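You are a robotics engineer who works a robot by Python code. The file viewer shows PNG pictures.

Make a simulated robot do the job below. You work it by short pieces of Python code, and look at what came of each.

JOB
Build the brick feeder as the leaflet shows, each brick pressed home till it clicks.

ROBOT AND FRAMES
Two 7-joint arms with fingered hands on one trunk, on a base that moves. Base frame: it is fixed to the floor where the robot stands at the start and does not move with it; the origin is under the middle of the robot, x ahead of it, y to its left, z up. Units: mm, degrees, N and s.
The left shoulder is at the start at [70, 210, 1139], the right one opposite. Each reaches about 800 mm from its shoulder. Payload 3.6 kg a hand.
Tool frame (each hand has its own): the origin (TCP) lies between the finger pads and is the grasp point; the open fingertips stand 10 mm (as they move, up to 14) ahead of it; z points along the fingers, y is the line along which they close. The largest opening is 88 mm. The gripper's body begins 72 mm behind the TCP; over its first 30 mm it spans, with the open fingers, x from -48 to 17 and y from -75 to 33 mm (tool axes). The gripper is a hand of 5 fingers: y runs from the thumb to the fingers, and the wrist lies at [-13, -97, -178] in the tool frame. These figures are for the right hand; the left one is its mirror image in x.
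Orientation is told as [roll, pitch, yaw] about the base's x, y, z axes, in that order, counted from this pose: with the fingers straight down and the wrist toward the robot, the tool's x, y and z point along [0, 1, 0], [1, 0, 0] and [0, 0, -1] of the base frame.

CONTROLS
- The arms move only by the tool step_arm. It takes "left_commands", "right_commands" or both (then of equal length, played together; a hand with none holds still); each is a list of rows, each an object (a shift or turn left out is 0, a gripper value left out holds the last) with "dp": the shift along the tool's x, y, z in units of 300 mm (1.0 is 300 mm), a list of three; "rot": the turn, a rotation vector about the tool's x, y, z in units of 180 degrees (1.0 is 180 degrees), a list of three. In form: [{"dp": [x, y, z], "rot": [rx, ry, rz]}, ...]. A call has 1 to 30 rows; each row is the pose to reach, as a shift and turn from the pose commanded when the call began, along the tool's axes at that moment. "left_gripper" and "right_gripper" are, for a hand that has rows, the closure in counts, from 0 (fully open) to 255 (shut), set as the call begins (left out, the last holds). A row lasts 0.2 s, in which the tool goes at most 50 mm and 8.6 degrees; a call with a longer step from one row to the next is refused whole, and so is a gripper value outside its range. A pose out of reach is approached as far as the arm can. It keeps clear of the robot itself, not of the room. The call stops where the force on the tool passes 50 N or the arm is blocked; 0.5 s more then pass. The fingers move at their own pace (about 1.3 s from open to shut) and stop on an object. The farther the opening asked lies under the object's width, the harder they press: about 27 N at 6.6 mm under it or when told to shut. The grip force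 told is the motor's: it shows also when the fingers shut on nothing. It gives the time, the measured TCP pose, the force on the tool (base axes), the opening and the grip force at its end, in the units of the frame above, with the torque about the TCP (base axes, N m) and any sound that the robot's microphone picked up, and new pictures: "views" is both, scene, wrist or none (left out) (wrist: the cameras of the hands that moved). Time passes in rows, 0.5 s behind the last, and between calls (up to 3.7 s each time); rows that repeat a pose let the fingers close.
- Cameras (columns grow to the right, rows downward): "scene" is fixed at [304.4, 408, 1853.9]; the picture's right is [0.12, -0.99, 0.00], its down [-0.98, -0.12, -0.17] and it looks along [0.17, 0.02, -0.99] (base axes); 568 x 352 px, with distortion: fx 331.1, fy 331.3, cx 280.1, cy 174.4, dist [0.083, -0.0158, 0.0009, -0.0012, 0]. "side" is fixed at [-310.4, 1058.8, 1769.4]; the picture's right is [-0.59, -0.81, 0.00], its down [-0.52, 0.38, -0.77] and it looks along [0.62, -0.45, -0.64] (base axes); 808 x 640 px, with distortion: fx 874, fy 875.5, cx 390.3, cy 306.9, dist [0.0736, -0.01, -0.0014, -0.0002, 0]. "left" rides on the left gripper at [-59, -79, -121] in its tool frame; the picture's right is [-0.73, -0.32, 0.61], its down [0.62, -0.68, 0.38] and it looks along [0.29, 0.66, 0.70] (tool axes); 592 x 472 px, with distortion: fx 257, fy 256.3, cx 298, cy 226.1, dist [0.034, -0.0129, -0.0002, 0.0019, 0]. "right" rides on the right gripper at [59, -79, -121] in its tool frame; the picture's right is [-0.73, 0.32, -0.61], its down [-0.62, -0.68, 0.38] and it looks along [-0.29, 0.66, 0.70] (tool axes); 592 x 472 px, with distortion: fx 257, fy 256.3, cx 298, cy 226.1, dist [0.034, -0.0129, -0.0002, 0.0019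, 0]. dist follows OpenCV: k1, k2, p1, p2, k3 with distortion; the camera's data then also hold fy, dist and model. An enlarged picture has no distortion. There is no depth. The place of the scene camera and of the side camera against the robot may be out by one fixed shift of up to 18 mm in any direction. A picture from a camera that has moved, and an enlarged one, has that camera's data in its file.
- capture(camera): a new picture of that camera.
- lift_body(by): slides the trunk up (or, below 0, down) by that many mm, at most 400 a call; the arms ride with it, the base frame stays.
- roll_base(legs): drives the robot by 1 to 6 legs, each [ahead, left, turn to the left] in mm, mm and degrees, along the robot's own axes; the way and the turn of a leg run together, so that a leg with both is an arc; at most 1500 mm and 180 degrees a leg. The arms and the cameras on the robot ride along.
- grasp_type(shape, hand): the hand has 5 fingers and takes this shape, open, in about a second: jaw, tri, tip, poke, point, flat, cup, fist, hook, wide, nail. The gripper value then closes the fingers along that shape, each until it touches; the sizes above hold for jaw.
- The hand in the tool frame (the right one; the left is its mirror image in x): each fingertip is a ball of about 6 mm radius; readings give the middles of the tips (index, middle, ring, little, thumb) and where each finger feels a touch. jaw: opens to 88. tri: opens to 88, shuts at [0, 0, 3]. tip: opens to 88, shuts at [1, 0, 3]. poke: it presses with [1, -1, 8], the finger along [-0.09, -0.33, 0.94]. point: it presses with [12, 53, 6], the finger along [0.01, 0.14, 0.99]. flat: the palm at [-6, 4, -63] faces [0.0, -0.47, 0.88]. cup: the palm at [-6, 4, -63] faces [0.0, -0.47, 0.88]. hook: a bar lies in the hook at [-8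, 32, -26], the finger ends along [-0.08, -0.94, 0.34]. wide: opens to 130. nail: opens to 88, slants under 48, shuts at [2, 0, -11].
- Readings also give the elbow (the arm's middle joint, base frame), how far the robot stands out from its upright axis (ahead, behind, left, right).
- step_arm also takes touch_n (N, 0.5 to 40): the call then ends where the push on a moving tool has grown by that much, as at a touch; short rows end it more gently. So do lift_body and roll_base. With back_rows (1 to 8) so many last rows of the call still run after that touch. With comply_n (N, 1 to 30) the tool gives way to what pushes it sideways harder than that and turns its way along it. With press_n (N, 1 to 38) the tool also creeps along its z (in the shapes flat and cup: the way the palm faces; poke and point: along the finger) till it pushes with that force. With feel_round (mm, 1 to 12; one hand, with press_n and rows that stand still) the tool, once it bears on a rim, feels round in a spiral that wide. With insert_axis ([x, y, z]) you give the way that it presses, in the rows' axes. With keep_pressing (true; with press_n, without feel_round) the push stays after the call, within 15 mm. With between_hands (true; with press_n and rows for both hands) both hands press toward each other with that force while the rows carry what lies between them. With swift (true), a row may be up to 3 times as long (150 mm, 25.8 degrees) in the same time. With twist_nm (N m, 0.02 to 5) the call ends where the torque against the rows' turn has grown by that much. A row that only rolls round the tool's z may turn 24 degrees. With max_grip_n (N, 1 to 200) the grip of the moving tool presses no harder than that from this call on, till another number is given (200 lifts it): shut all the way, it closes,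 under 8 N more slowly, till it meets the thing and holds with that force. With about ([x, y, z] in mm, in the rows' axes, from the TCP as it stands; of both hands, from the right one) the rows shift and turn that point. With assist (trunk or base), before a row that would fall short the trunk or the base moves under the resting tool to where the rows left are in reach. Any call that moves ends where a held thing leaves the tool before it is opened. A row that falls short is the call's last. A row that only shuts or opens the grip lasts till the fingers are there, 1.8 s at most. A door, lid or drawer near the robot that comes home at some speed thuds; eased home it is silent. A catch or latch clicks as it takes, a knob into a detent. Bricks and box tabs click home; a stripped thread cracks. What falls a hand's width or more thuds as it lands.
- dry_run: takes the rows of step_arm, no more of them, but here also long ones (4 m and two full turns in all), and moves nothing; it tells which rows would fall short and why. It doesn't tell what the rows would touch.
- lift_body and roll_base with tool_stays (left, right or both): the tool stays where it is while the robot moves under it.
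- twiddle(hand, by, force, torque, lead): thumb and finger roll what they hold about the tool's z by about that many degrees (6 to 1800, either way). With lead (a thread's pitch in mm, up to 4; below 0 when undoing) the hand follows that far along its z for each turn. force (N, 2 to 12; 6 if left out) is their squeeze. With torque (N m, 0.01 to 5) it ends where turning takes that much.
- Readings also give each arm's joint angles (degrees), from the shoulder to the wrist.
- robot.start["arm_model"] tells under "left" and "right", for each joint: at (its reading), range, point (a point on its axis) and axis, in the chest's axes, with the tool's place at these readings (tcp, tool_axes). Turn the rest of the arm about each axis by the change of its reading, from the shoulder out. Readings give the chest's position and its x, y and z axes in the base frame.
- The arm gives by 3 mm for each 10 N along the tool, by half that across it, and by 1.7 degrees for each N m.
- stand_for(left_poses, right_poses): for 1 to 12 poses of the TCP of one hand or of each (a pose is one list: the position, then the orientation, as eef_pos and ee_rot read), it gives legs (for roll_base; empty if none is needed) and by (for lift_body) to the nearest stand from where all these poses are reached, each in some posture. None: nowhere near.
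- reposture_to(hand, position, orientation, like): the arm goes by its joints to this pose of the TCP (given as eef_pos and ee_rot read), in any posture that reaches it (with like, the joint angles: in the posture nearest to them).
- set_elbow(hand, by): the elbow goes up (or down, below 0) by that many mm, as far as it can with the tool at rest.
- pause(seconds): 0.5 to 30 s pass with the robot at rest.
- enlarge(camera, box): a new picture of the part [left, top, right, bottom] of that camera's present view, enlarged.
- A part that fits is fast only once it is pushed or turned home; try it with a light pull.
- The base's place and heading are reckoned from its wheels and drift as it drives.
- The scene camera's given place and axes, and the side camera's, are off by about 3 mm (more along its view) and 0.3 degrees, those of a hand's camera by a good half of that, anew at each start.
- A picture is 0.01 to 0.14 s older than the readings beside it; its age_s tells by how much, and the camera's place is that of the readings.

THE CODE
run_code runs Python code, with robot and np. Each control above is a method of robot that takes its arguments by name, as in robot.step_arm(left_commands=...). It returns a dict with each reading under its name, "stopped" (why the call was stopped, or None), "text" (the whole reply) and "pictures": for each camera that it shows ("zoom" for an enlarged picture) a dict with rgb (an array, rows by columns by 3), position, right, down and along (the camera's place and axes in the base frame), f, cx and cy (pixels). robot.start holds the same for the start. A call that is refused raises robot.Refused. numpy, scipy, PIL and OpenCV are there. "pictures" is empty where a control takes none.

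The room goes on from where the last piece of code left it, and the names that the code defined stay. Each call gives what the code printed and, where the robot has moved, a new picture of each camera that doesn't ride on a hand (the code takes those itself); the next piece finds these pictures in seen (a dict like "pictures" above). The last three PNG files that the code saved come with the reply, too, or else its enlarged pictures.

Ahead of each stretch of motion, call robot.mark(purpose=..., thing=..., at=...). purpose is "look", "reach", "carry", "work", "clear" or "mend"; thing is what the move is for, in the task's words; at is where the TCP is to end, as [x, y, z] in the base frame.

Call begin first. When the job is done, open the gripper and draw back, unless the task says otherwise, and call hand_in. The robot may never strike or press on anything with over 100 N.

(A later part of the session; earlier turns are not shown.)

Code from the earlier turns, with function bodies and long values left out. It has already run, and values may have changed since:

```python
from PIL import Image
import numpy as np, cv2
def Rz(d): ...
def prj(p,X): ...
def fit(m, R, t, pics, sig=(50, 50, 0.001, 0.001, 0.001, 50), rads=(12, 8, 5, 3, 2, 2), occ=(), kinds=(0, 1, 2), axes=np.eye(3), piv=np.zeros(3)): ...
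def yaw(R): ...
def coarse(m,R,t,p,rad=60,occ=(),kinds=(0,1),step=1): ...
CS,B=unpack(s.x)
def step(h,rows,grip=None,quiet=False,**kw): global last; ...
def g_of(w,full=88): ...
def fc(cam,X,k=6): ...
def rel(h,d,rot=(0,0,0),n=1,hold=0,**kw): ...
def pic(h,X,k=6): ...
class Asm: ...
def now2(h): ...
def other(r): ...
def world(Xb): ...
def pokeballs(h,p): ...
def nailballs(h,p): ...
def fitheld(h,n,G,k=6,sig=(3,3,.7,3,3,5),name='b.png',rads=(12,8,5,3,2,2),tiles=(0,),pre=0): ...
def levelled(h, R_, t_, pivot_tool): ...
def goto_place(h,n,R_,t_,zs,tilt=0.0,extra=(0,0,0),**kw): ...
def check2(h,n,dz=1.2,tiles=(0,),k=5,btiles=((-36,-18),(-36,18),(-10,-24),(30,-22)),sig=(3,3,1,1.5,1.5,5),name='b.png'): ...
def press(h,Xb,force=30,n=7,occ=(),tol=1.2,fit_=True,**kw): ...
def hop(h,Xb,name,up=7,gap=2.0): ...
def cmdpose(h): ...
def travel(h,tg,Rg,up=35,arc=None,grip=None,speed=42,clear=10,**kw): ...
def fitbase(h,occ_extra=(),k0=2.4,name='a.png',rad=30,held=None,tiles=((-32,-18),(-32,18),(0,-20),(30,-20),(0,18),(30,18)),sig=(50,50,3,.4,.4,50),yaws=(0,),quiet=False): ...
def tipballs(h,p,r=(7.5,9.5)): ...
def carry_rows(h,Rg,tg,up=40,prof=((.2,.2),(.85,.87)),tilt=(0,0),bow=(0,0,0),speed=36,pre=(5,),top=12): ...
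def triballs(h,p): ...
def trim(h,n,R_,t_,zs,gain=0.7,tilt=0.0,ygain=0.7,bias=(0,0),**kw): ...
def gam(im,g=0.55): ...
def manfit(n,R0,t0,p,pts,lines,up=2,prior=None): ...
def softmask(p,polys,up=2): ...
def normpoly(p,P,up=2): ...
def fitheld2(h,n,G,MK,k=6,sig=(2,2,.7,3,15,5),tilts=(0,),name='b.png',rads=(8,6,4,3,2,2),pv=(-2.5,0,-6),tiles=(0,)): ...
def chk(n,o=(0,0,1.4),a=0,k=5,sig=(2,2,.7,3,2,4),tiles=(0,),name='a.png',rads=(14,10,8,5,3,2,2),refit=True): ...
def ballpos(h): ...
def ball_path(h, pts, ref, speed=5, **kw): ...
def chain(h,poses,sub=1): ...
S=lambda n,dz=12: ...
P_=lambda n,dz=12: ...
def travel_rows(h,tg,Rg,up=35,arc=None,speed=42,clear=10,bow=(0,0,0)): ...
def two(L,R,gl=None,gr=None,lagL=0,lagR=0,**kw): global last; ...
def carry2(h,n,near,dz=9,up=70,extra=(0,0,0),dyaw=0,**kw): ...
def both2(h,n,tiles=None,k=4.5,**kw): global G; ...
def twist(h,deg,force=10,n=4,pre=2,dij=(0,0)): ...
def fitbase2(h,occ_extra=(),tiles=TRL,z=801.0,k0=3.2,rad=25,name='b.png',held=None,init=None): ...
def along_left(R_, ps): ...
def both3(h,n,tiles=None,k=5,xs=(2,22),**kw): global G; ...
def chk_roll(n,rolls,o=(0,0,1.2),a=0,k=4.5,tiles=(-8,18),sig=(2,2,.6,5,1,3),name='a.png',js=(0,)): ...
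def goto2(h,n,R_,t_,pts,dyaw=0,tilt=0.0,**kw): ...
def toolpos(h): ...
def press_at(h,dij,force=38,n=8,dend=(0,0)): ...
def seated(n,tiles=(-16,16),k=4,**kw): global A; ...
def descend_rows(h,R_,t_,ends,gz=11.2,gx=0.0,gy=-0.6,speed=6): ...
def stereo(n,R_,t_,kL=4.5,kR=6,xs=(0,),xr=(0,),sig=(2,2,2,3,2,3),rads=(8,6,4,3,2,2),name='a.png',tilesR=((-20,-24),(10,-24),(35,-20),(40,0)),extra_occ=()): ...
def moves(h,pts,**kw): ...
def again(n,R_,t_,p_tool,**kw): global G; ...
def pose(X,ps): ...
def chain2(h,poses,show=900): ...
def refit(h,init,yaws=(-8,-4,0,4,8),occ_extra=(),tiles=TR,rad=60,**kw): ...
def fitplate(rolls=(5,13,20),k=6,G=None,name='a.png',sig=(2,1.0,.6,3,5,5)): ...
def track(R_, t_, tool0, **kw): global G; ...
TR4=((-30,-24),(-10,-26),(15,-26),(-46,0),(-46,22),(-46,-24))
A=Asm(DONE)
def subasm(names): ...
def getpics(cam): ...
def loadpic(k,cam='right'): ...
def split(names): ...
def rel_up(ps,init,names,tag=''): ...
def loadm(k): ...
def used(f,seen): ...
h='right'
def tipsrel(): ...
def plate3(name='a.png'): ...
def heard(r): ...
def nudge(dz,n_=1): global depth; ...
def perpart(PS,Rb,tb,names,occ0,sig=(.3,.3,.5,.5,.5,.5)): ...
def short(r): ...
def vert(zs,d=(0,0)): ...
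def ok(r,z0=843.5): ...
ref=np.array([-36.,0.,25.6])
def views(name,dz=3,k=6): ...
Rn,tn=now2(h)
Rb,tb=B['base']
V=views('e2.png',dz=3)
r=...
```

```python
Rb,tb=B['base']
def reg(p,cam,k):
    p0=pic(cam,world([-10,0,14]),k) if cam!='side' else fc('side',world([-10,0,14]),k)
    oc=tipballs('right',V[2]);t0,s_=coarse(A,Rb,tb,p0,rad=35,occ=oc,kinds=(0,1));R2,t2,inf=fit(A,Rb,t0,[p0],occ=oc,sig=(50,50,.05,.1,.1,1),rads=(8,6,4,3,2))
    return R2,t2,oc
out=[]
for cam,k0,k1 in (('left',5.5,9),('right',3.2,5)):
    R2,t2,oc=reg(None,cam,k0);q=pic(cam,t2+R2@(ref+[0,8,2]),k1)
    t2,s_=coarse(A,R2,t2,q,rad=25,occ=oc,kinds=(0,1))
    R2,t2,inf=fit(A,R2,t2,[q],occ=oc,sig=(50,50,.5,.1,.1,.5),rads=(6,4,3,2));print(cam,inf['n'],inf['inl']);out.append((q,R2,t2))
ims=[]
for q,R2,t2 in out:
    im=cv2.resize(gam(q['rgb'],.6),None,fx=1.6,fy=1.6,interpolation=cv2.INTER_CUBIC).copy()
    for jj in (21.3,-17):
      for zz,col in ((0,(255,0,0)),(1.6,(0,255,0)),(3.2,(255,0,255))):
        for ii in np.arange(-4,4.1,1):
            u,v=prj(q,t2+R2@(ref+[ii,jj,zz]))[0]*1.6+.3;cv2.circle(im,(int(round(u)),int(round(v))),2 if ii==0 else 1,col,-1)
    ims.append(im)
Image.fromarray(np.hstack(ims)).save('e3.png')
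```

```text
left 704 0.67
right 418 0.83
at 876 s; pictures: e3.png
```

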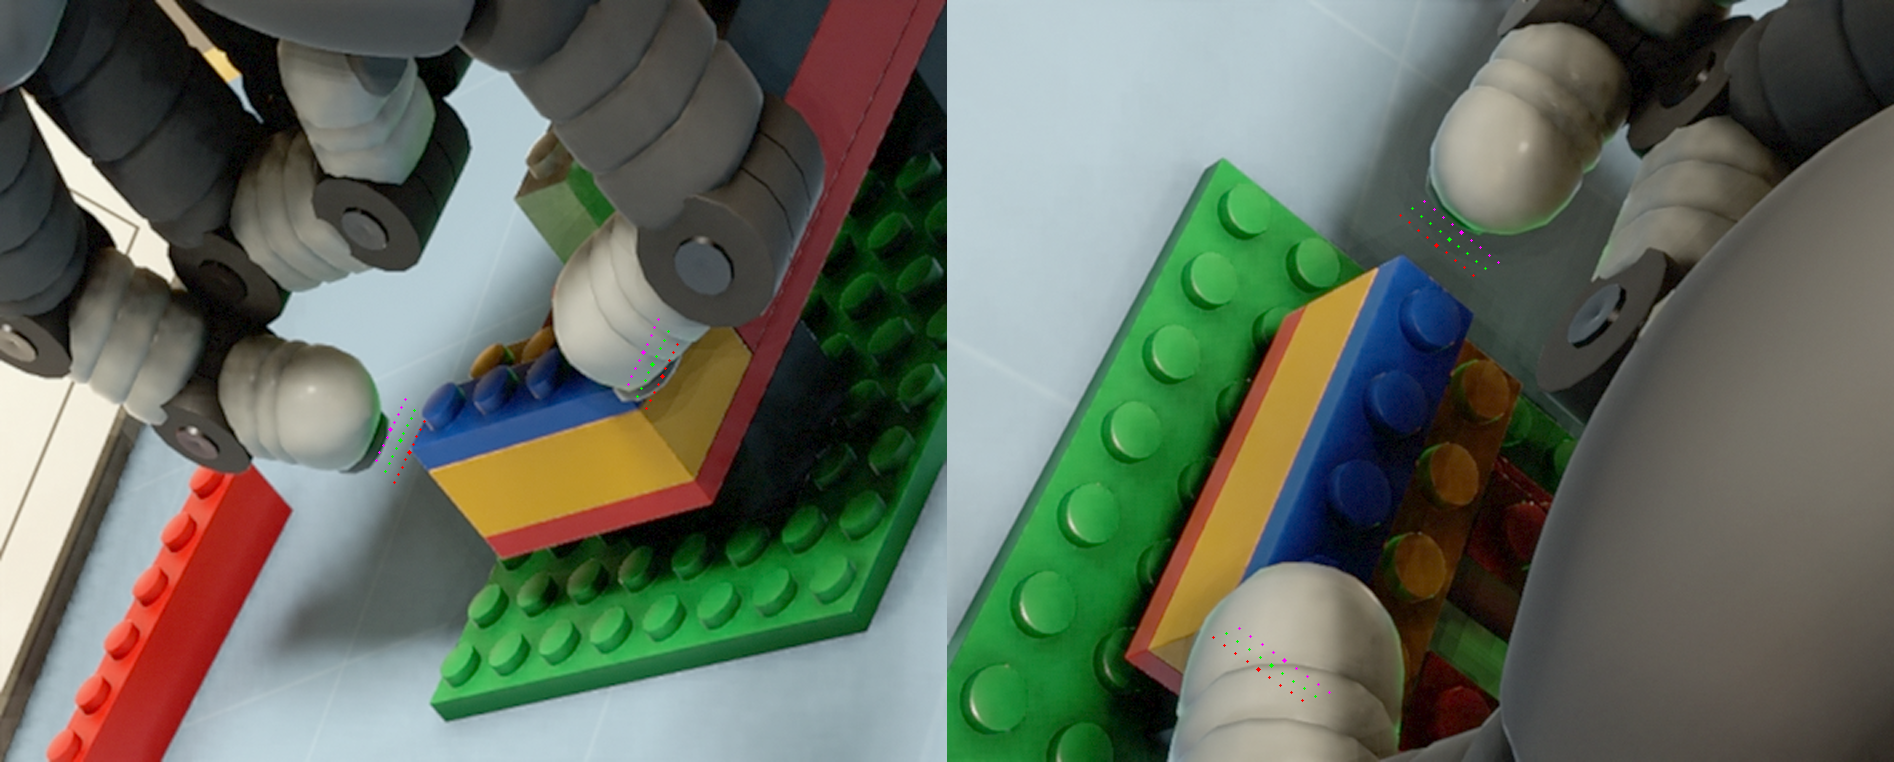

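```python
Rn,tn=now2(h);Rb,tb=B['base']
robot.mark(purpose='work',thing='blue 1x4 plate (light pull)',at=(tn+Rb@np.array([0.9,-2.1,0.4])).round(1).tolist())
r=moves(h,[(0.9,-2.1,0.4)],quiet=True);short(r)
r=rel(h,[0,0,0],n=5,grip=255,max_grip_n=4);other(r)
fitbase2(h,tiles=TR4,name=None);tipsrel()
V=views('e4.png',dz=3)
```

```text
878.5 [719.4, 310.4, 825.1] [-0.4, 0.2, -0.7] None [] None
t 880.3 stop None pos [719.2, 310.4, 825.5] rot [-0.3, 0.1, 11.8] F [-0.4, 0.6, 1.3] M [0.02, -0.06, 0.03] gap 22.3 grip 4.0
  tips [[2.0, 17.2, -10.2], [-7.5, -3.3, -46.3], [-20.9, -5.7, -52.0], [-30.0, -5.6, -56.6], [2.1, -19.1, -11.0]] q [78.1, 23.2, -105.7, 91.3, 38.4, -68.9, 94.9]
   left_mean force [-0.24, -0.12, -0.2]
   right_mean force [-0.12, -0.34, 0.83]
   right_touch [[0.5, 14.1, -4.7], None, None, None, [-0.1, -14.9, -4.2]]
   right joints allow a turn about the tool's z of [80.0, -50.0]
[]
base [726.26 277.05 800.91] 12.54 tilt [0.2  0.08] {'n': 2452, 'inl': 0.78, 'sd': array([0.04, 0.04, 0.06, 0.05, 0.07, 0.03])}
index [-0.61 17.82  8.99] thumb [ -1.21 -18.48   9.71] touch [array([ 0.88, 14.71,  3.49]), array([  1.08, -14.29,   2.93])]
at 885 s; pictures: scene, side, e4.png
```

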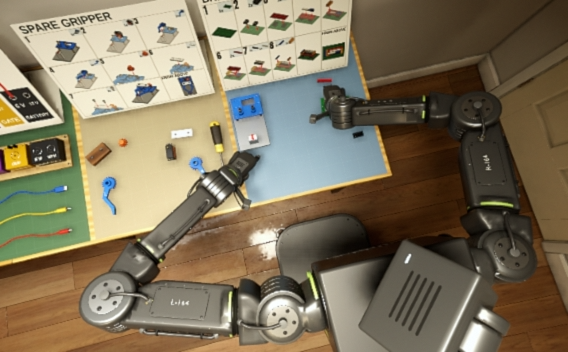

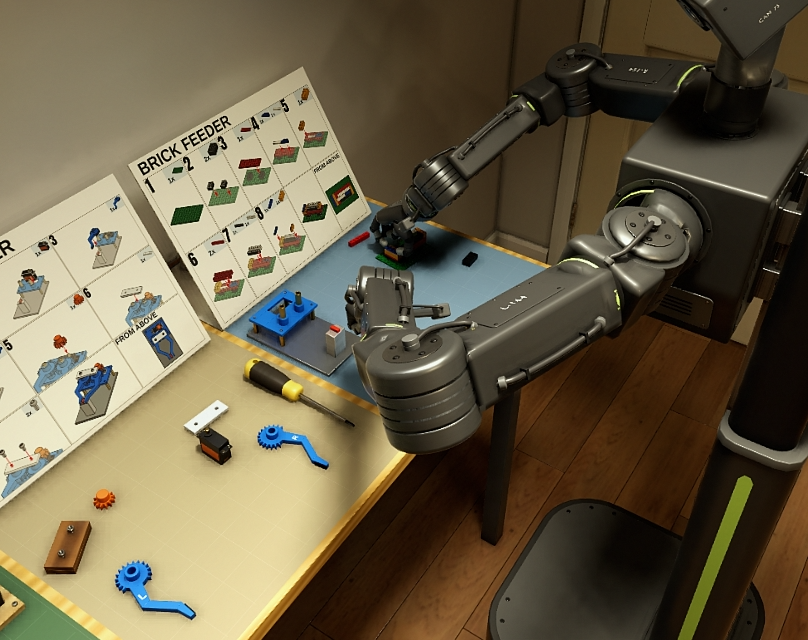

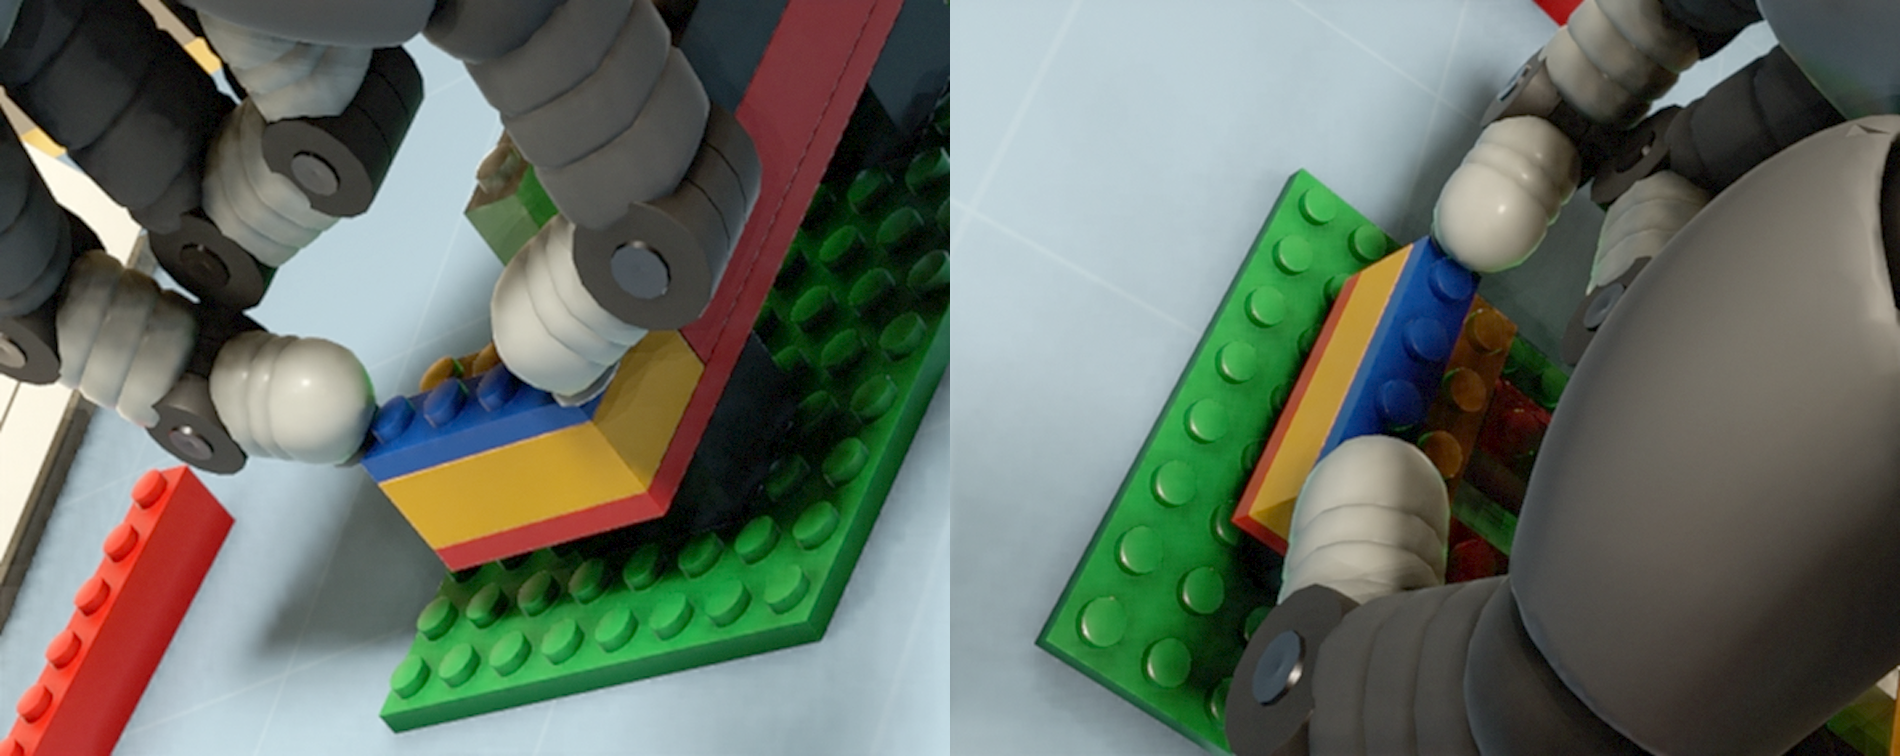

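```python
Rn,tn=now2(h);BB0=B['base']
robot.mark(purpose='work',thing='blue 1x4 plate (light pull)',at=(tn+[0,0,4]).round(1).tolist())
r=vert([1,2.5,4.0]);print(r[h+'_finger_gap'],r[h+'_grasp_force']);tipsrel()
V=views('e5.png',dz=3)
```

```text
888.4 [720.1, 310.0, 829.1] [0.6, 0.8, -0.3] [[1.5, 13.7, -5.0], None, None, None, [-0.9, -15.2, -5.1]] [] None
22.2 3.8
index [ 0.68 17.23 13.71] thumb [  0.16 -19.07  14.47] touch [array([ 1.17, 13.73,  8.51]), array([  3.23, -15.2 ,   8.59])]
at 889 s; pictures: scene, side, e5.png
```

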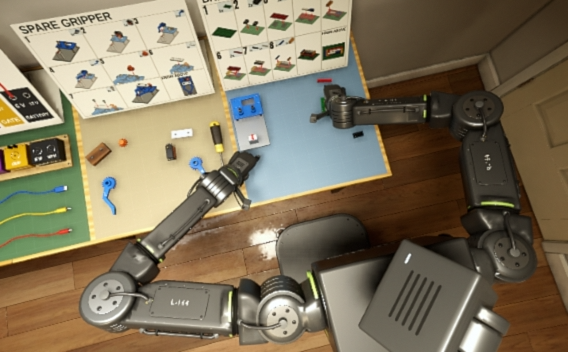

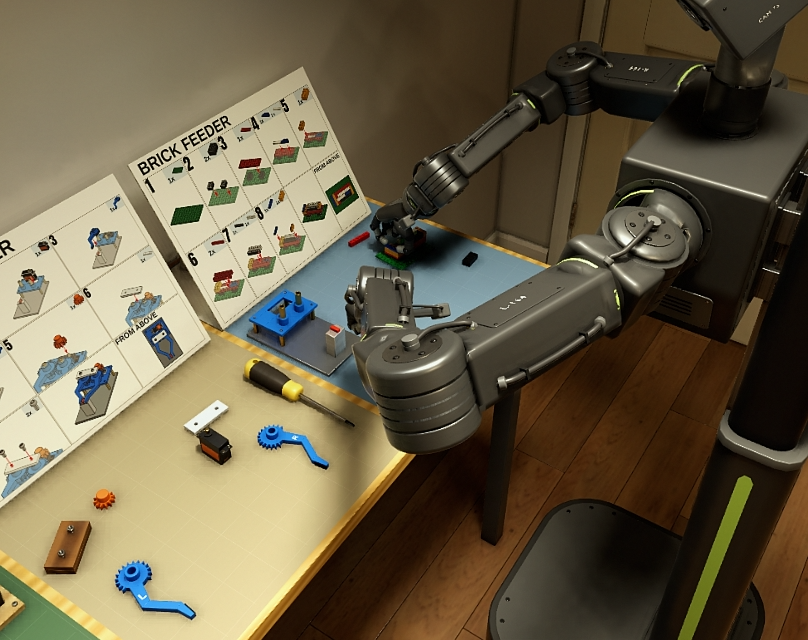

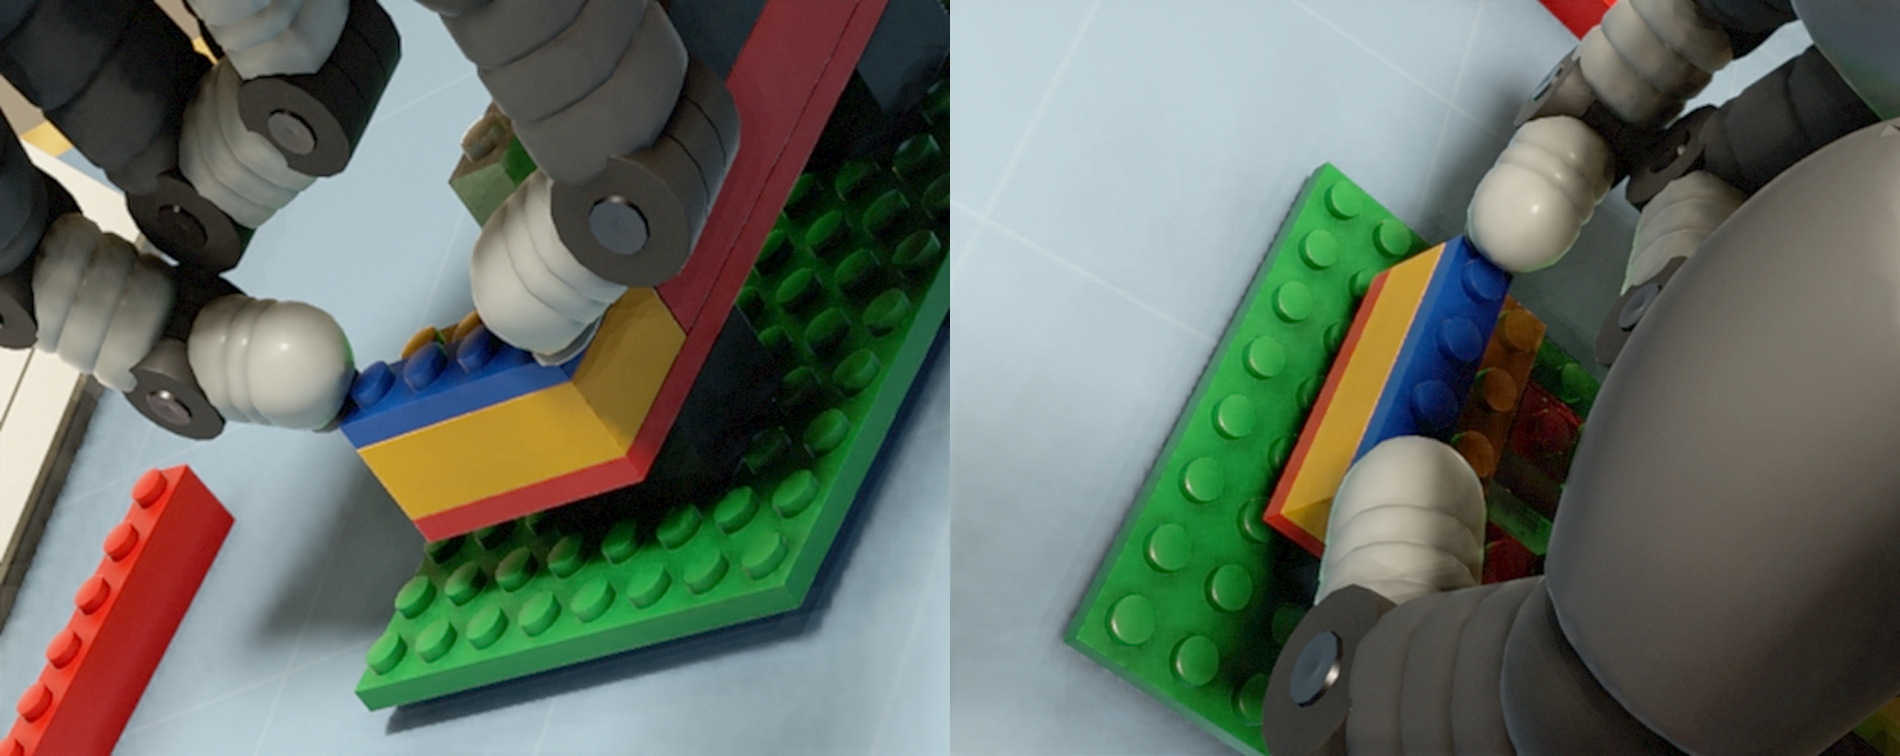

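```python
Rn,tn=now2(h);Rb,tb=BB0
Rt_=Rz(20.4-90);tt_=np.array([760.4,272.0,tb[2]])
d=(tt_+Rt_@ref-(tb+Rz(yaw(Rb))@ref))*[1,1,0];dyaw=20.4-(yaw(Rb)+90);print(d,dyaw)
ss=[0.04,0.13,0.26,0.41,0.56,0.71,0.84,0.94,0.99,1,1,1];zz=[0,0,0,0,0,0,0,-0.5,-1.5,-2.7,-3.6,-4.0]
rows=[dict(dp=(Rn.T@(d*s_+[0,0,z_])/300).tolist(),rot=(Rn.T@np.array([0,0,dyaw*s_])/180).tolist()) for s_,z_ in zip(ss,zz)]
t_=robot.dry_run(right_commands=rows)['text'];print(t_[:200])
if t_.startswith('every row'):
    robot.mark(purpose='carry',thing='brick feeder',at=(tn+d+[0,0,-4]).round(1).tolist())
    r=step(h,rows);other(r)
    refit(h,(Rt_,tt_),yaws=(-6,-3,0,3),tiles=TR4,rad=45,name='e6.png');tipsrel()
```

```text
[29.41 -6.45  0.  ] 7.8629202155338405
every row is in reach
right fingertips at the last pose, as now bent (base frame): [[764.0, 310.0, 834.0], [748.0, 295.0, 870.0], [751.0, 281.0, 876.0], [753.0, 273.0, 881.0], [730.0, 298.0, 835.0]]
t 893.9 stop None pos [748.2, 301.8, 824.7] rot [0.0, 0.0, 19.6] F [0.1, -0.4, 0.4] M [-0.02, 0.01, -0.03] gap 22.2 grip 3.7
  tips [[2.0, 17.2, -10.2], [-7.5, -3.3, -46.3], [-21.4, -5.0, -51.2], [-30.1, -6.2, -57.5], [0.4, -19.3, -11.8]] q [79.5, 25.9, -106.8, 87.6, 40.6, -58.5, 84.6]
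   right_touch [[0.1, 14.3, -4.7], None, None, None, [-0.1, -14.7, -4.9]]
   right joints allow a turn about the tool's z of [80.0, -40.0]
[]
base [760.11 268.86 799.21] 21.48 tilt [0.26 0.08] {'n': 2422, 'inl': 0.79, 'sd': array([0.05, 0.03, 0.06, 0.05, 0.07, 0.03])}
index [-0.38 17.81  9.1 ] thumb [  0.08 -18.73  10.58] touch [array([ 1.44, 14.87,  3.6 ]), array([  0.74, -14.12,   3.7 ])]
at 900 s; pictures: scene, side, e6.png
```

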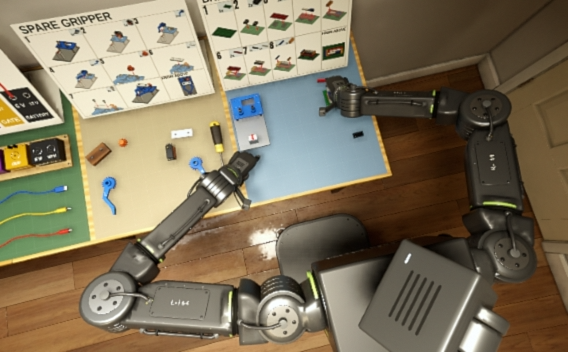

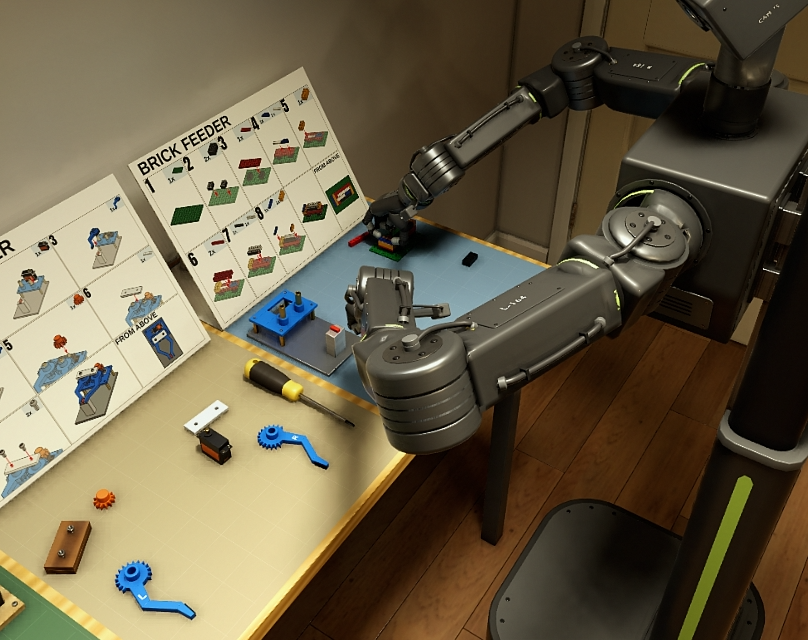

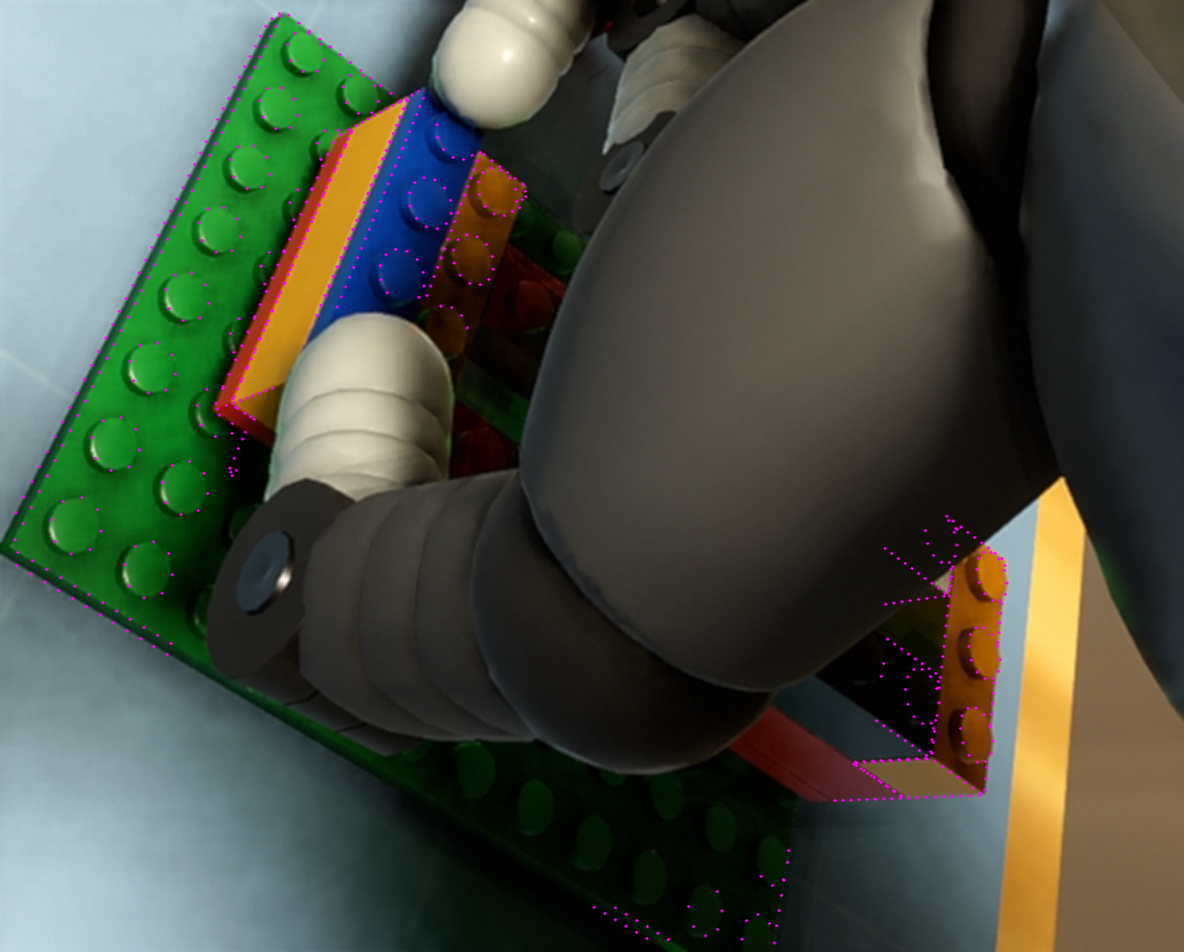

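```python
Rn,tn=now2(h);Rb,tb=B['base']
n='y24';ref=np.array([-27.2,-4.,25.6])
cur=Rb.T@(tn+Rn@np.array([0.1,-12.3,2.6])-tb);goal=ref+[0,1.8,13.5];d=goal-cur;print(cur,d)
robot.mark(purpose='clear',thing='blue 1x4 plate',at=(tn+[0,0,d[2]+3]).round(1).tolist())
r=moves(h,[(0,0,0),(0,0,0),(0,0,2),(0,0,8),(1,1,d[2]),(2,3,d[2]+3)],grip=g_of(46),quiet=True);short(r)
last=r=robot.grasp_type(shape='tip',hand=h);short(r)
robot.mark(purpose='reach',thing='yellow 2x4 brick over the near black pillar',at=(tn+Rb@d).round(1).tolist())
e=d-[2,3,d[2]+3]
r=moves(h,[tuple(e*[s_,s_,z_]) for s_,z_ in((.2,0),(.5,0),(.8,0),(1,0),(1,.3),(1,.7),(1,1))],grip=g_of(12),quiet=True);short(r)
fitbase2(h,tiles=TR4,name=None);tipsrel()
V=views('e7.png',dz=3)
```

```text
[-35.15 -11.72  21.81] [ 7.95  9.52 17.29]
904.7 [751.6, 301.0, 845.0] [-0.1, 0.8, 0.9] None [] None
905.7 [751.8, 300.9, 845.1] [0.2, 0.3, 0.3] None [] None
907.8 [760.2, 297.8, 842.5] [-0.4, -0.1, -0.4] None [] None
base [759.83 268.11 800.66] 19.06 tilt [0.27 0.22] {'n': 5783, 'inl': 0.73, 'sd': array([0.03, 0.03, 0.06, 0.04, 0.04, 0.02])}
index [-0.93 23.94 13.37] thumb [-0.42  1.54 14.16] touch []
at 913 s; pictures: scene, side, e7.png
```

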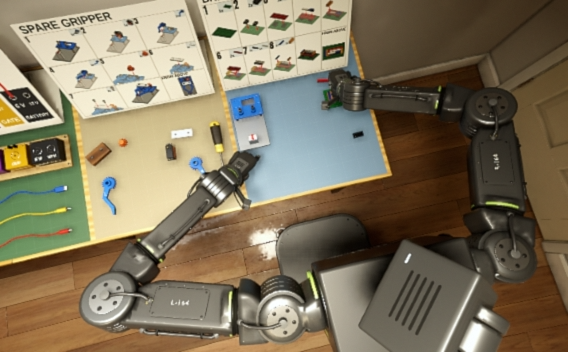

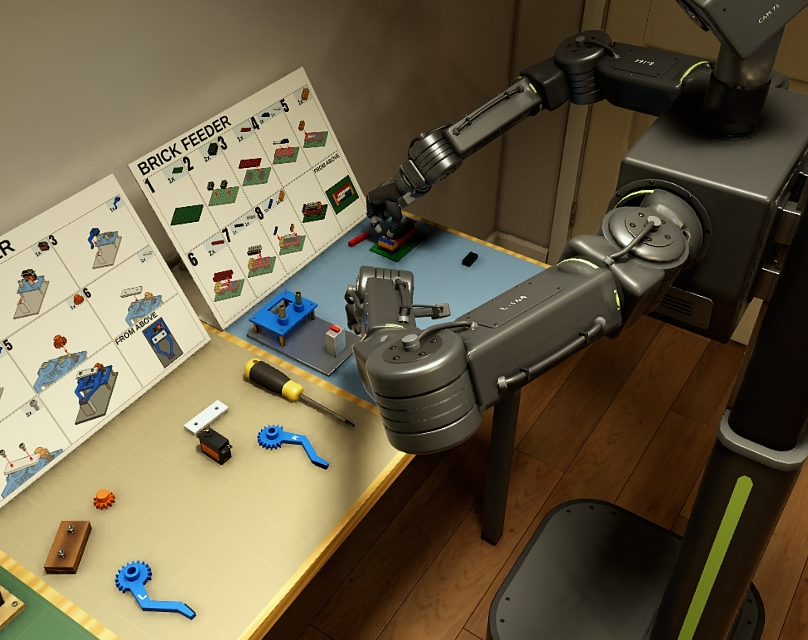

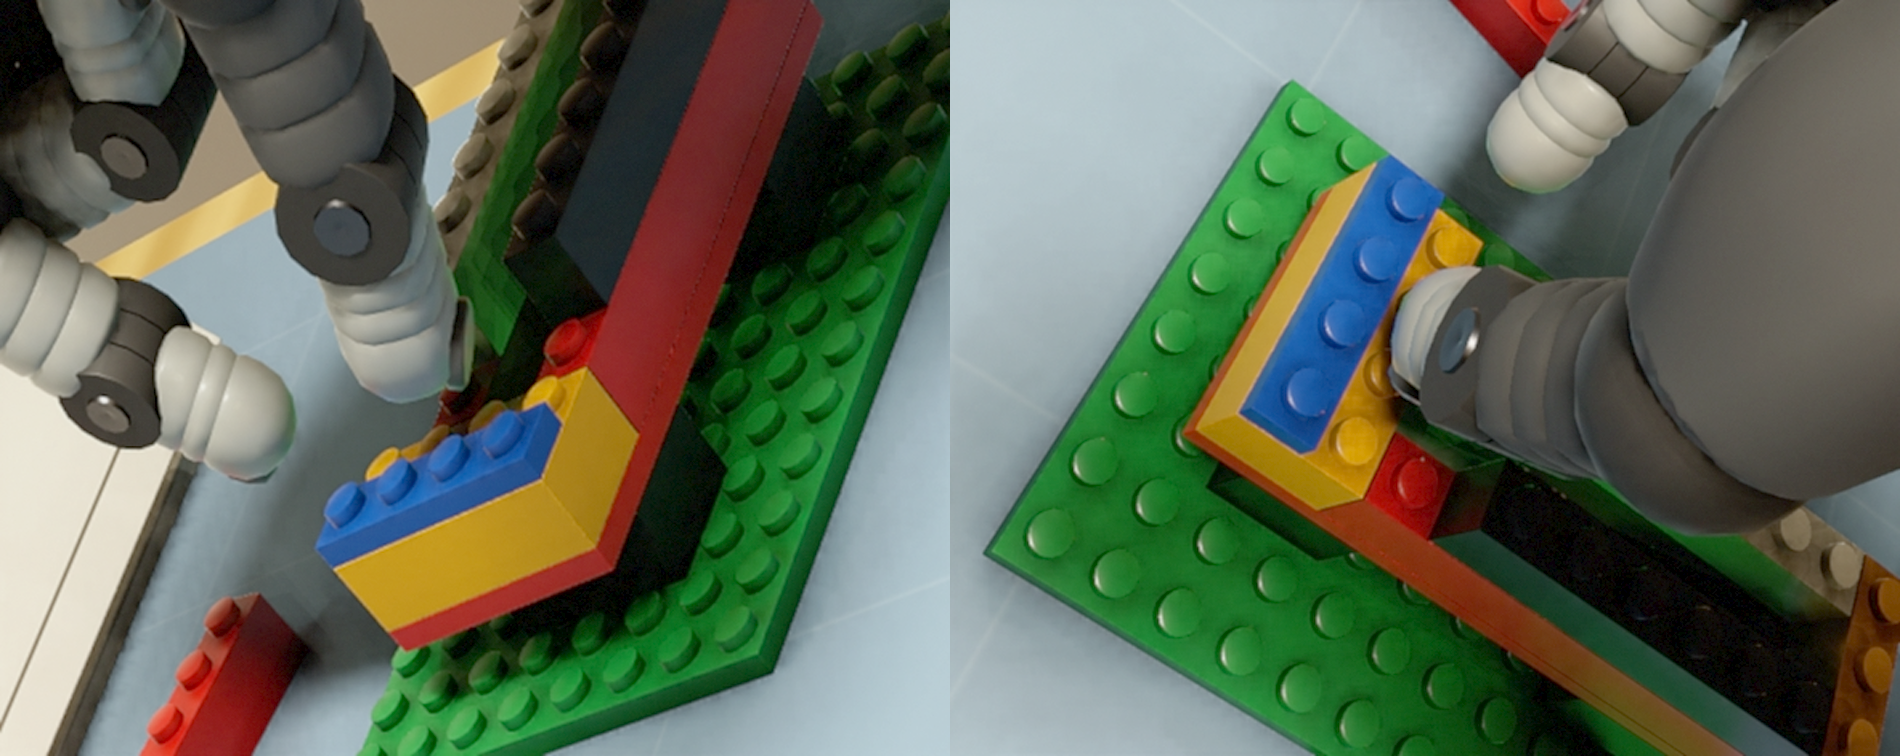

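```python
Rn,tn=now2(h)
robot.mark(purpose='work',thing='yellow 2x4 brick over the near black pillar',at=(tn+[0,0,-5.5]).round(1).tolist())
depth=0
for zs in ([-1.8,-3.4,-4.4,-5.2,-6.2,-7.4,-8.6,-9.8,-11,-12,-12],[-1,-2,-3,-4,-5,-6,-6],[-1,-2,-3,-4,-5,-5.5,-5.5,-5.5,-5.5,-5.5]):
    r=vert(zs);depth+=zs[-1]
    if r['stopped'] or r[h+'_eef_pos'][2]<833.5 or r[h+'_wrist_force'][2]>38 or 'pop' in ' '.join(heard(r)): break
print('depth',depth)
if not r['stopped']:
    robot.mark(purpose='clear',thing='yellow 2x4 brick',at=(tn+[0,0,1]).round(1).tolist())
    if depth<-13:
        r=vert(list(np.linspace(0,-depth-12,int((-depth-12)/0.8)+2)[1:]));depth=-12
    r=vert(list(np.arange(1,17)*0.55)+[9.8,11.2,13])
fitbase2(h,tiles=TR4,name='e8.png');tipsrel()
```

```text
917.9 [758.8, 300.4, 836.2] [-2.2, -2.6, 16.6] [None, None, None, None, [-0.3, -16.1, 10.8]] [] None
919.6 [758.4, 298.8, 837.0] [-3.7, -2.9, 27.4] [None, None, None, None, [0.8, -14.0, 9.7]] [] None
922.0 [758.8, 300.4, 836.2] [-1.9, -5.3, 38.9] [None, None, None, None, [-0.6, -14.6, 9.5]] [] None
depth -23.5
925.7 [760.7, 297.8, 837.8] [-0.4, -3.2, 14.3] [None, None, None, None, [1.4, -14.5, 9.5]] [] None
930.1 [759.7, 299.0, 843.5] [0.2, -0.3, 0.5] None [] None
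base [759.46 268.64 800.53] 19.03 tilt [0.41 0.23] {'n': 5795, 'inl': 0.74, 'sd': array([0.03, 0.03, 0.06, 0.04, 0.04, 0.02])}
index [-2.08 25.92 14.75] thumb [-0.62  0.04 13.75] touch []
at 934 s; pictures: scene, side, e8.png
```

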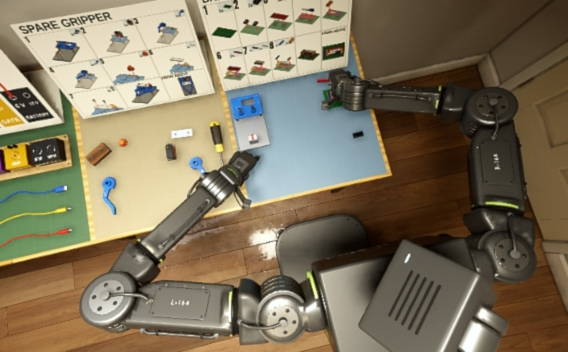

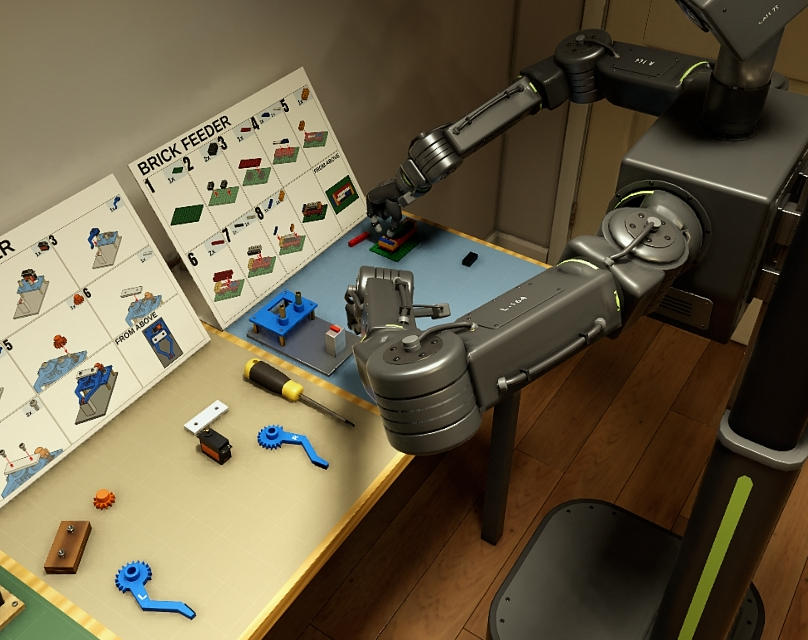

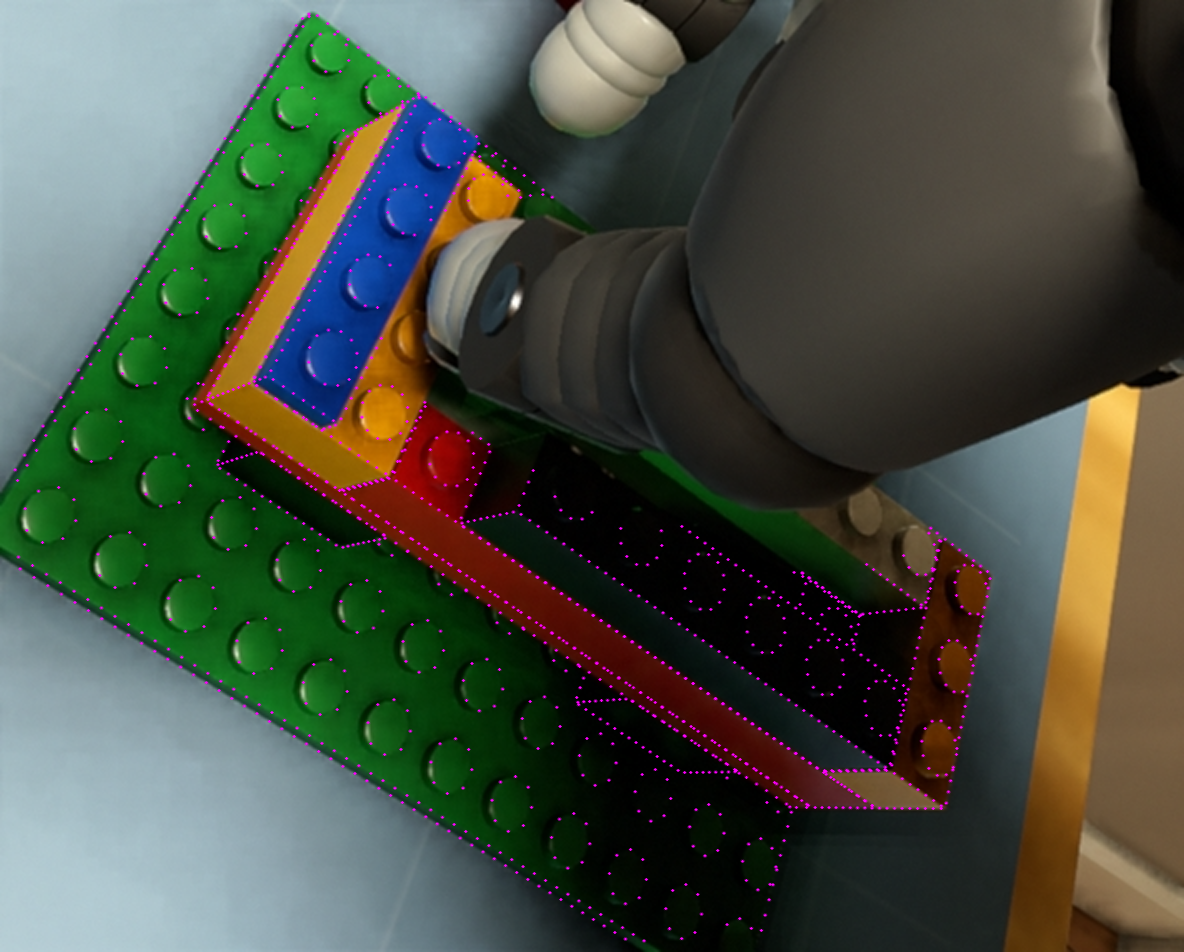

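```python
Rn,tn=now2(h);Rb,tb=B['base']
n='b6';ref=np.array([4.,-12.,25.6])
cur=Rb.T@(tn+Rn@np.array([0.1,-12.3,2.6])-tb);goal=ref+[0,2,22.5];d=goal-cur;print(cur,d)
robot.mark(purpose='reach',thing='black 1x6 brick',at=(tn+Rb@d).round(1).tolist())
r=moves(h,[(0,0,3.5),(2,-0.5,d[2]+1.5),(d[0]*.35,d[1]*.35,d[2]+3),(d[0]*.72,d[1]*.75,d[2]+2.5),(d[0]*.95,d[1]*.95,d[2]+1),tuple(d)],quiet=True);short(r)
fitbase2(h,tiles=TR4,name='e9.png');tipsrel();print(r[h+'_fingertips'])
```

```text
[-27.74  -2.38  40.46] [31.74 -7.62  7.64]
937.9 [764.3, 266.6, 850.5] [-0.2, -0.2, -0.2] None [] None
base [759.28 270.2  800.52] 19.13 tilt [0.22 0.2 ] {'n': 6560, 'inl': 0.67, 'sd': array([0.02, 0.02, 0.06, 0.04, 0.04, 0.02])}
index [-1.76 27.75 22.41] thumb [-0.32  1.87 21.47] touch []
[[1.4, 12.0, 2.9], [-7.4, -2.7, -39.1], [-21.0, -5.9, -46.2], [-30.4, -7.1, -52.2], [0.2, -13.9, 3.7]]
at 943 s; pictures: scene, side, e9.png
```

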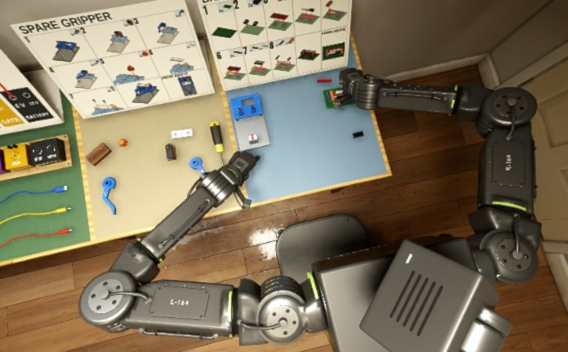

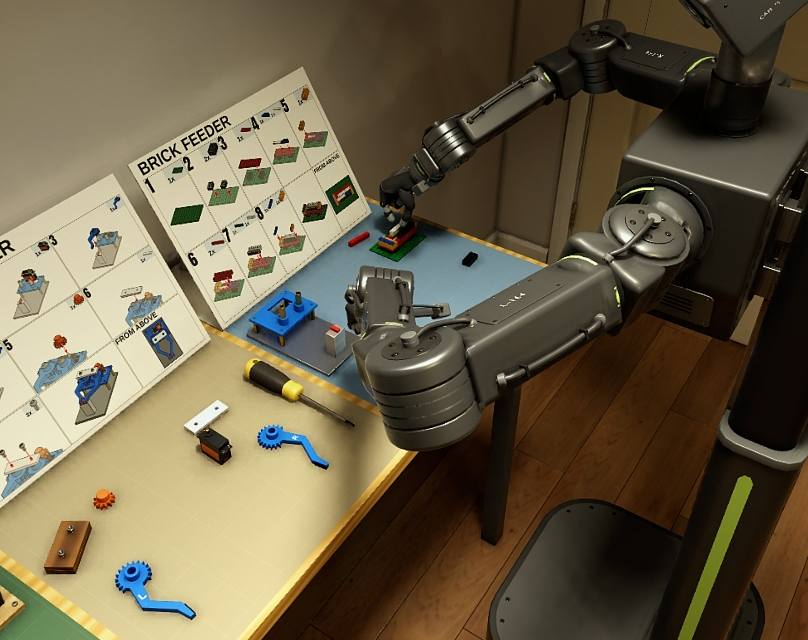

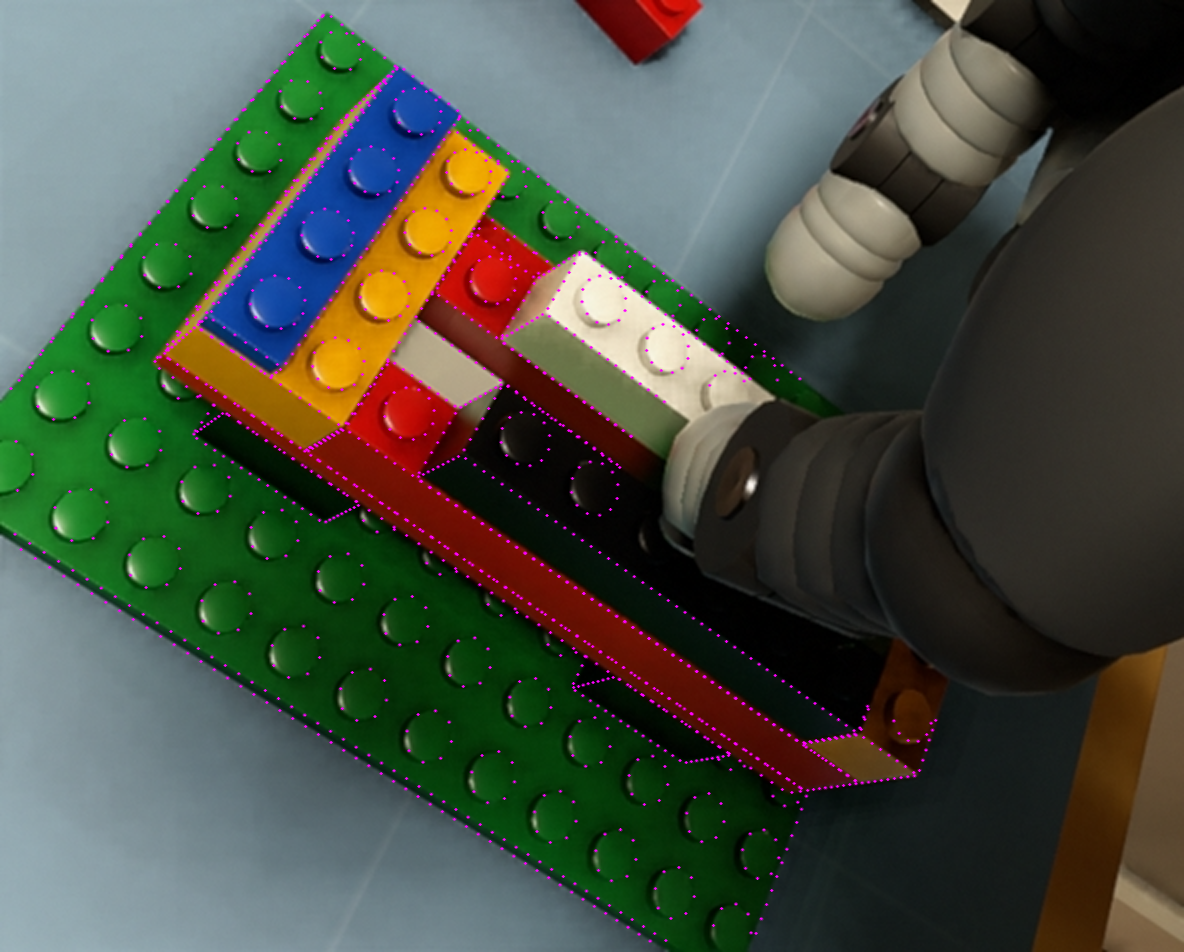

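```python
Rn,tn=now2(h)
robot.mark(purpose='work',thing='black 1x6 brick',at=(tn+[0,0,-4]).round(1).tolist())
r=vert([-1.5,-2.7,-3.6,-4.6,-5.8,-7,-8.2,-9.4,-10.6,-11.8,-13,-13],d=(0.3,-0.7));depth=-13
if not r['stopped'] and r[h+'_eef_pos'][2]>843.5 and 'pop' not in ' '.join(heard(r)):
    r=vert([-1,-2,-3,-4,-5,-6,-6.5,-6.5,-6.5,-6.5]);depth-=6.5
if not r['stopped']:
    robot.mark(purpose='clear',thing='black 1x6 brick',at=(tn+[0,0,3]).round(1).tolist())
    r=vert(list(np.linspace(0,-depth-2.5,24)[1:])+[-depth-1,-depth+1,-depth+3])
fitbase2(h,tiles=TR4,name='e10.png');tipsrel()
```

```text
947.3 [763.0, 268.3, 845.7] [-1.1, -1.9, 18.7] [None, None, None, None, [1.6, -15.1, 10.2]] [] None
949.8 [762.8, 268.6, 845.7] [-2.0, -2.3, 31.9] [None, None, None, None, [1.5, -14.8, 9.6]] [] None
955.6 [762.5, 265.6, 854.1] [-0.4, 0.2, 1.1] None [] None
base [757.01 270.12 799.64] 19.15 tilt [0.24 0.08] {'n': 6789, 'inl': 0.72, 'sd': array([0.02, 0.02, 0.05, 0.03, 0.04, 0.02])}
index [ 0.13 27.15 25.15] thumb [ 1.81  3.67 24.82] touch []
at 960 s; pictures: scene, side, e10.png
```

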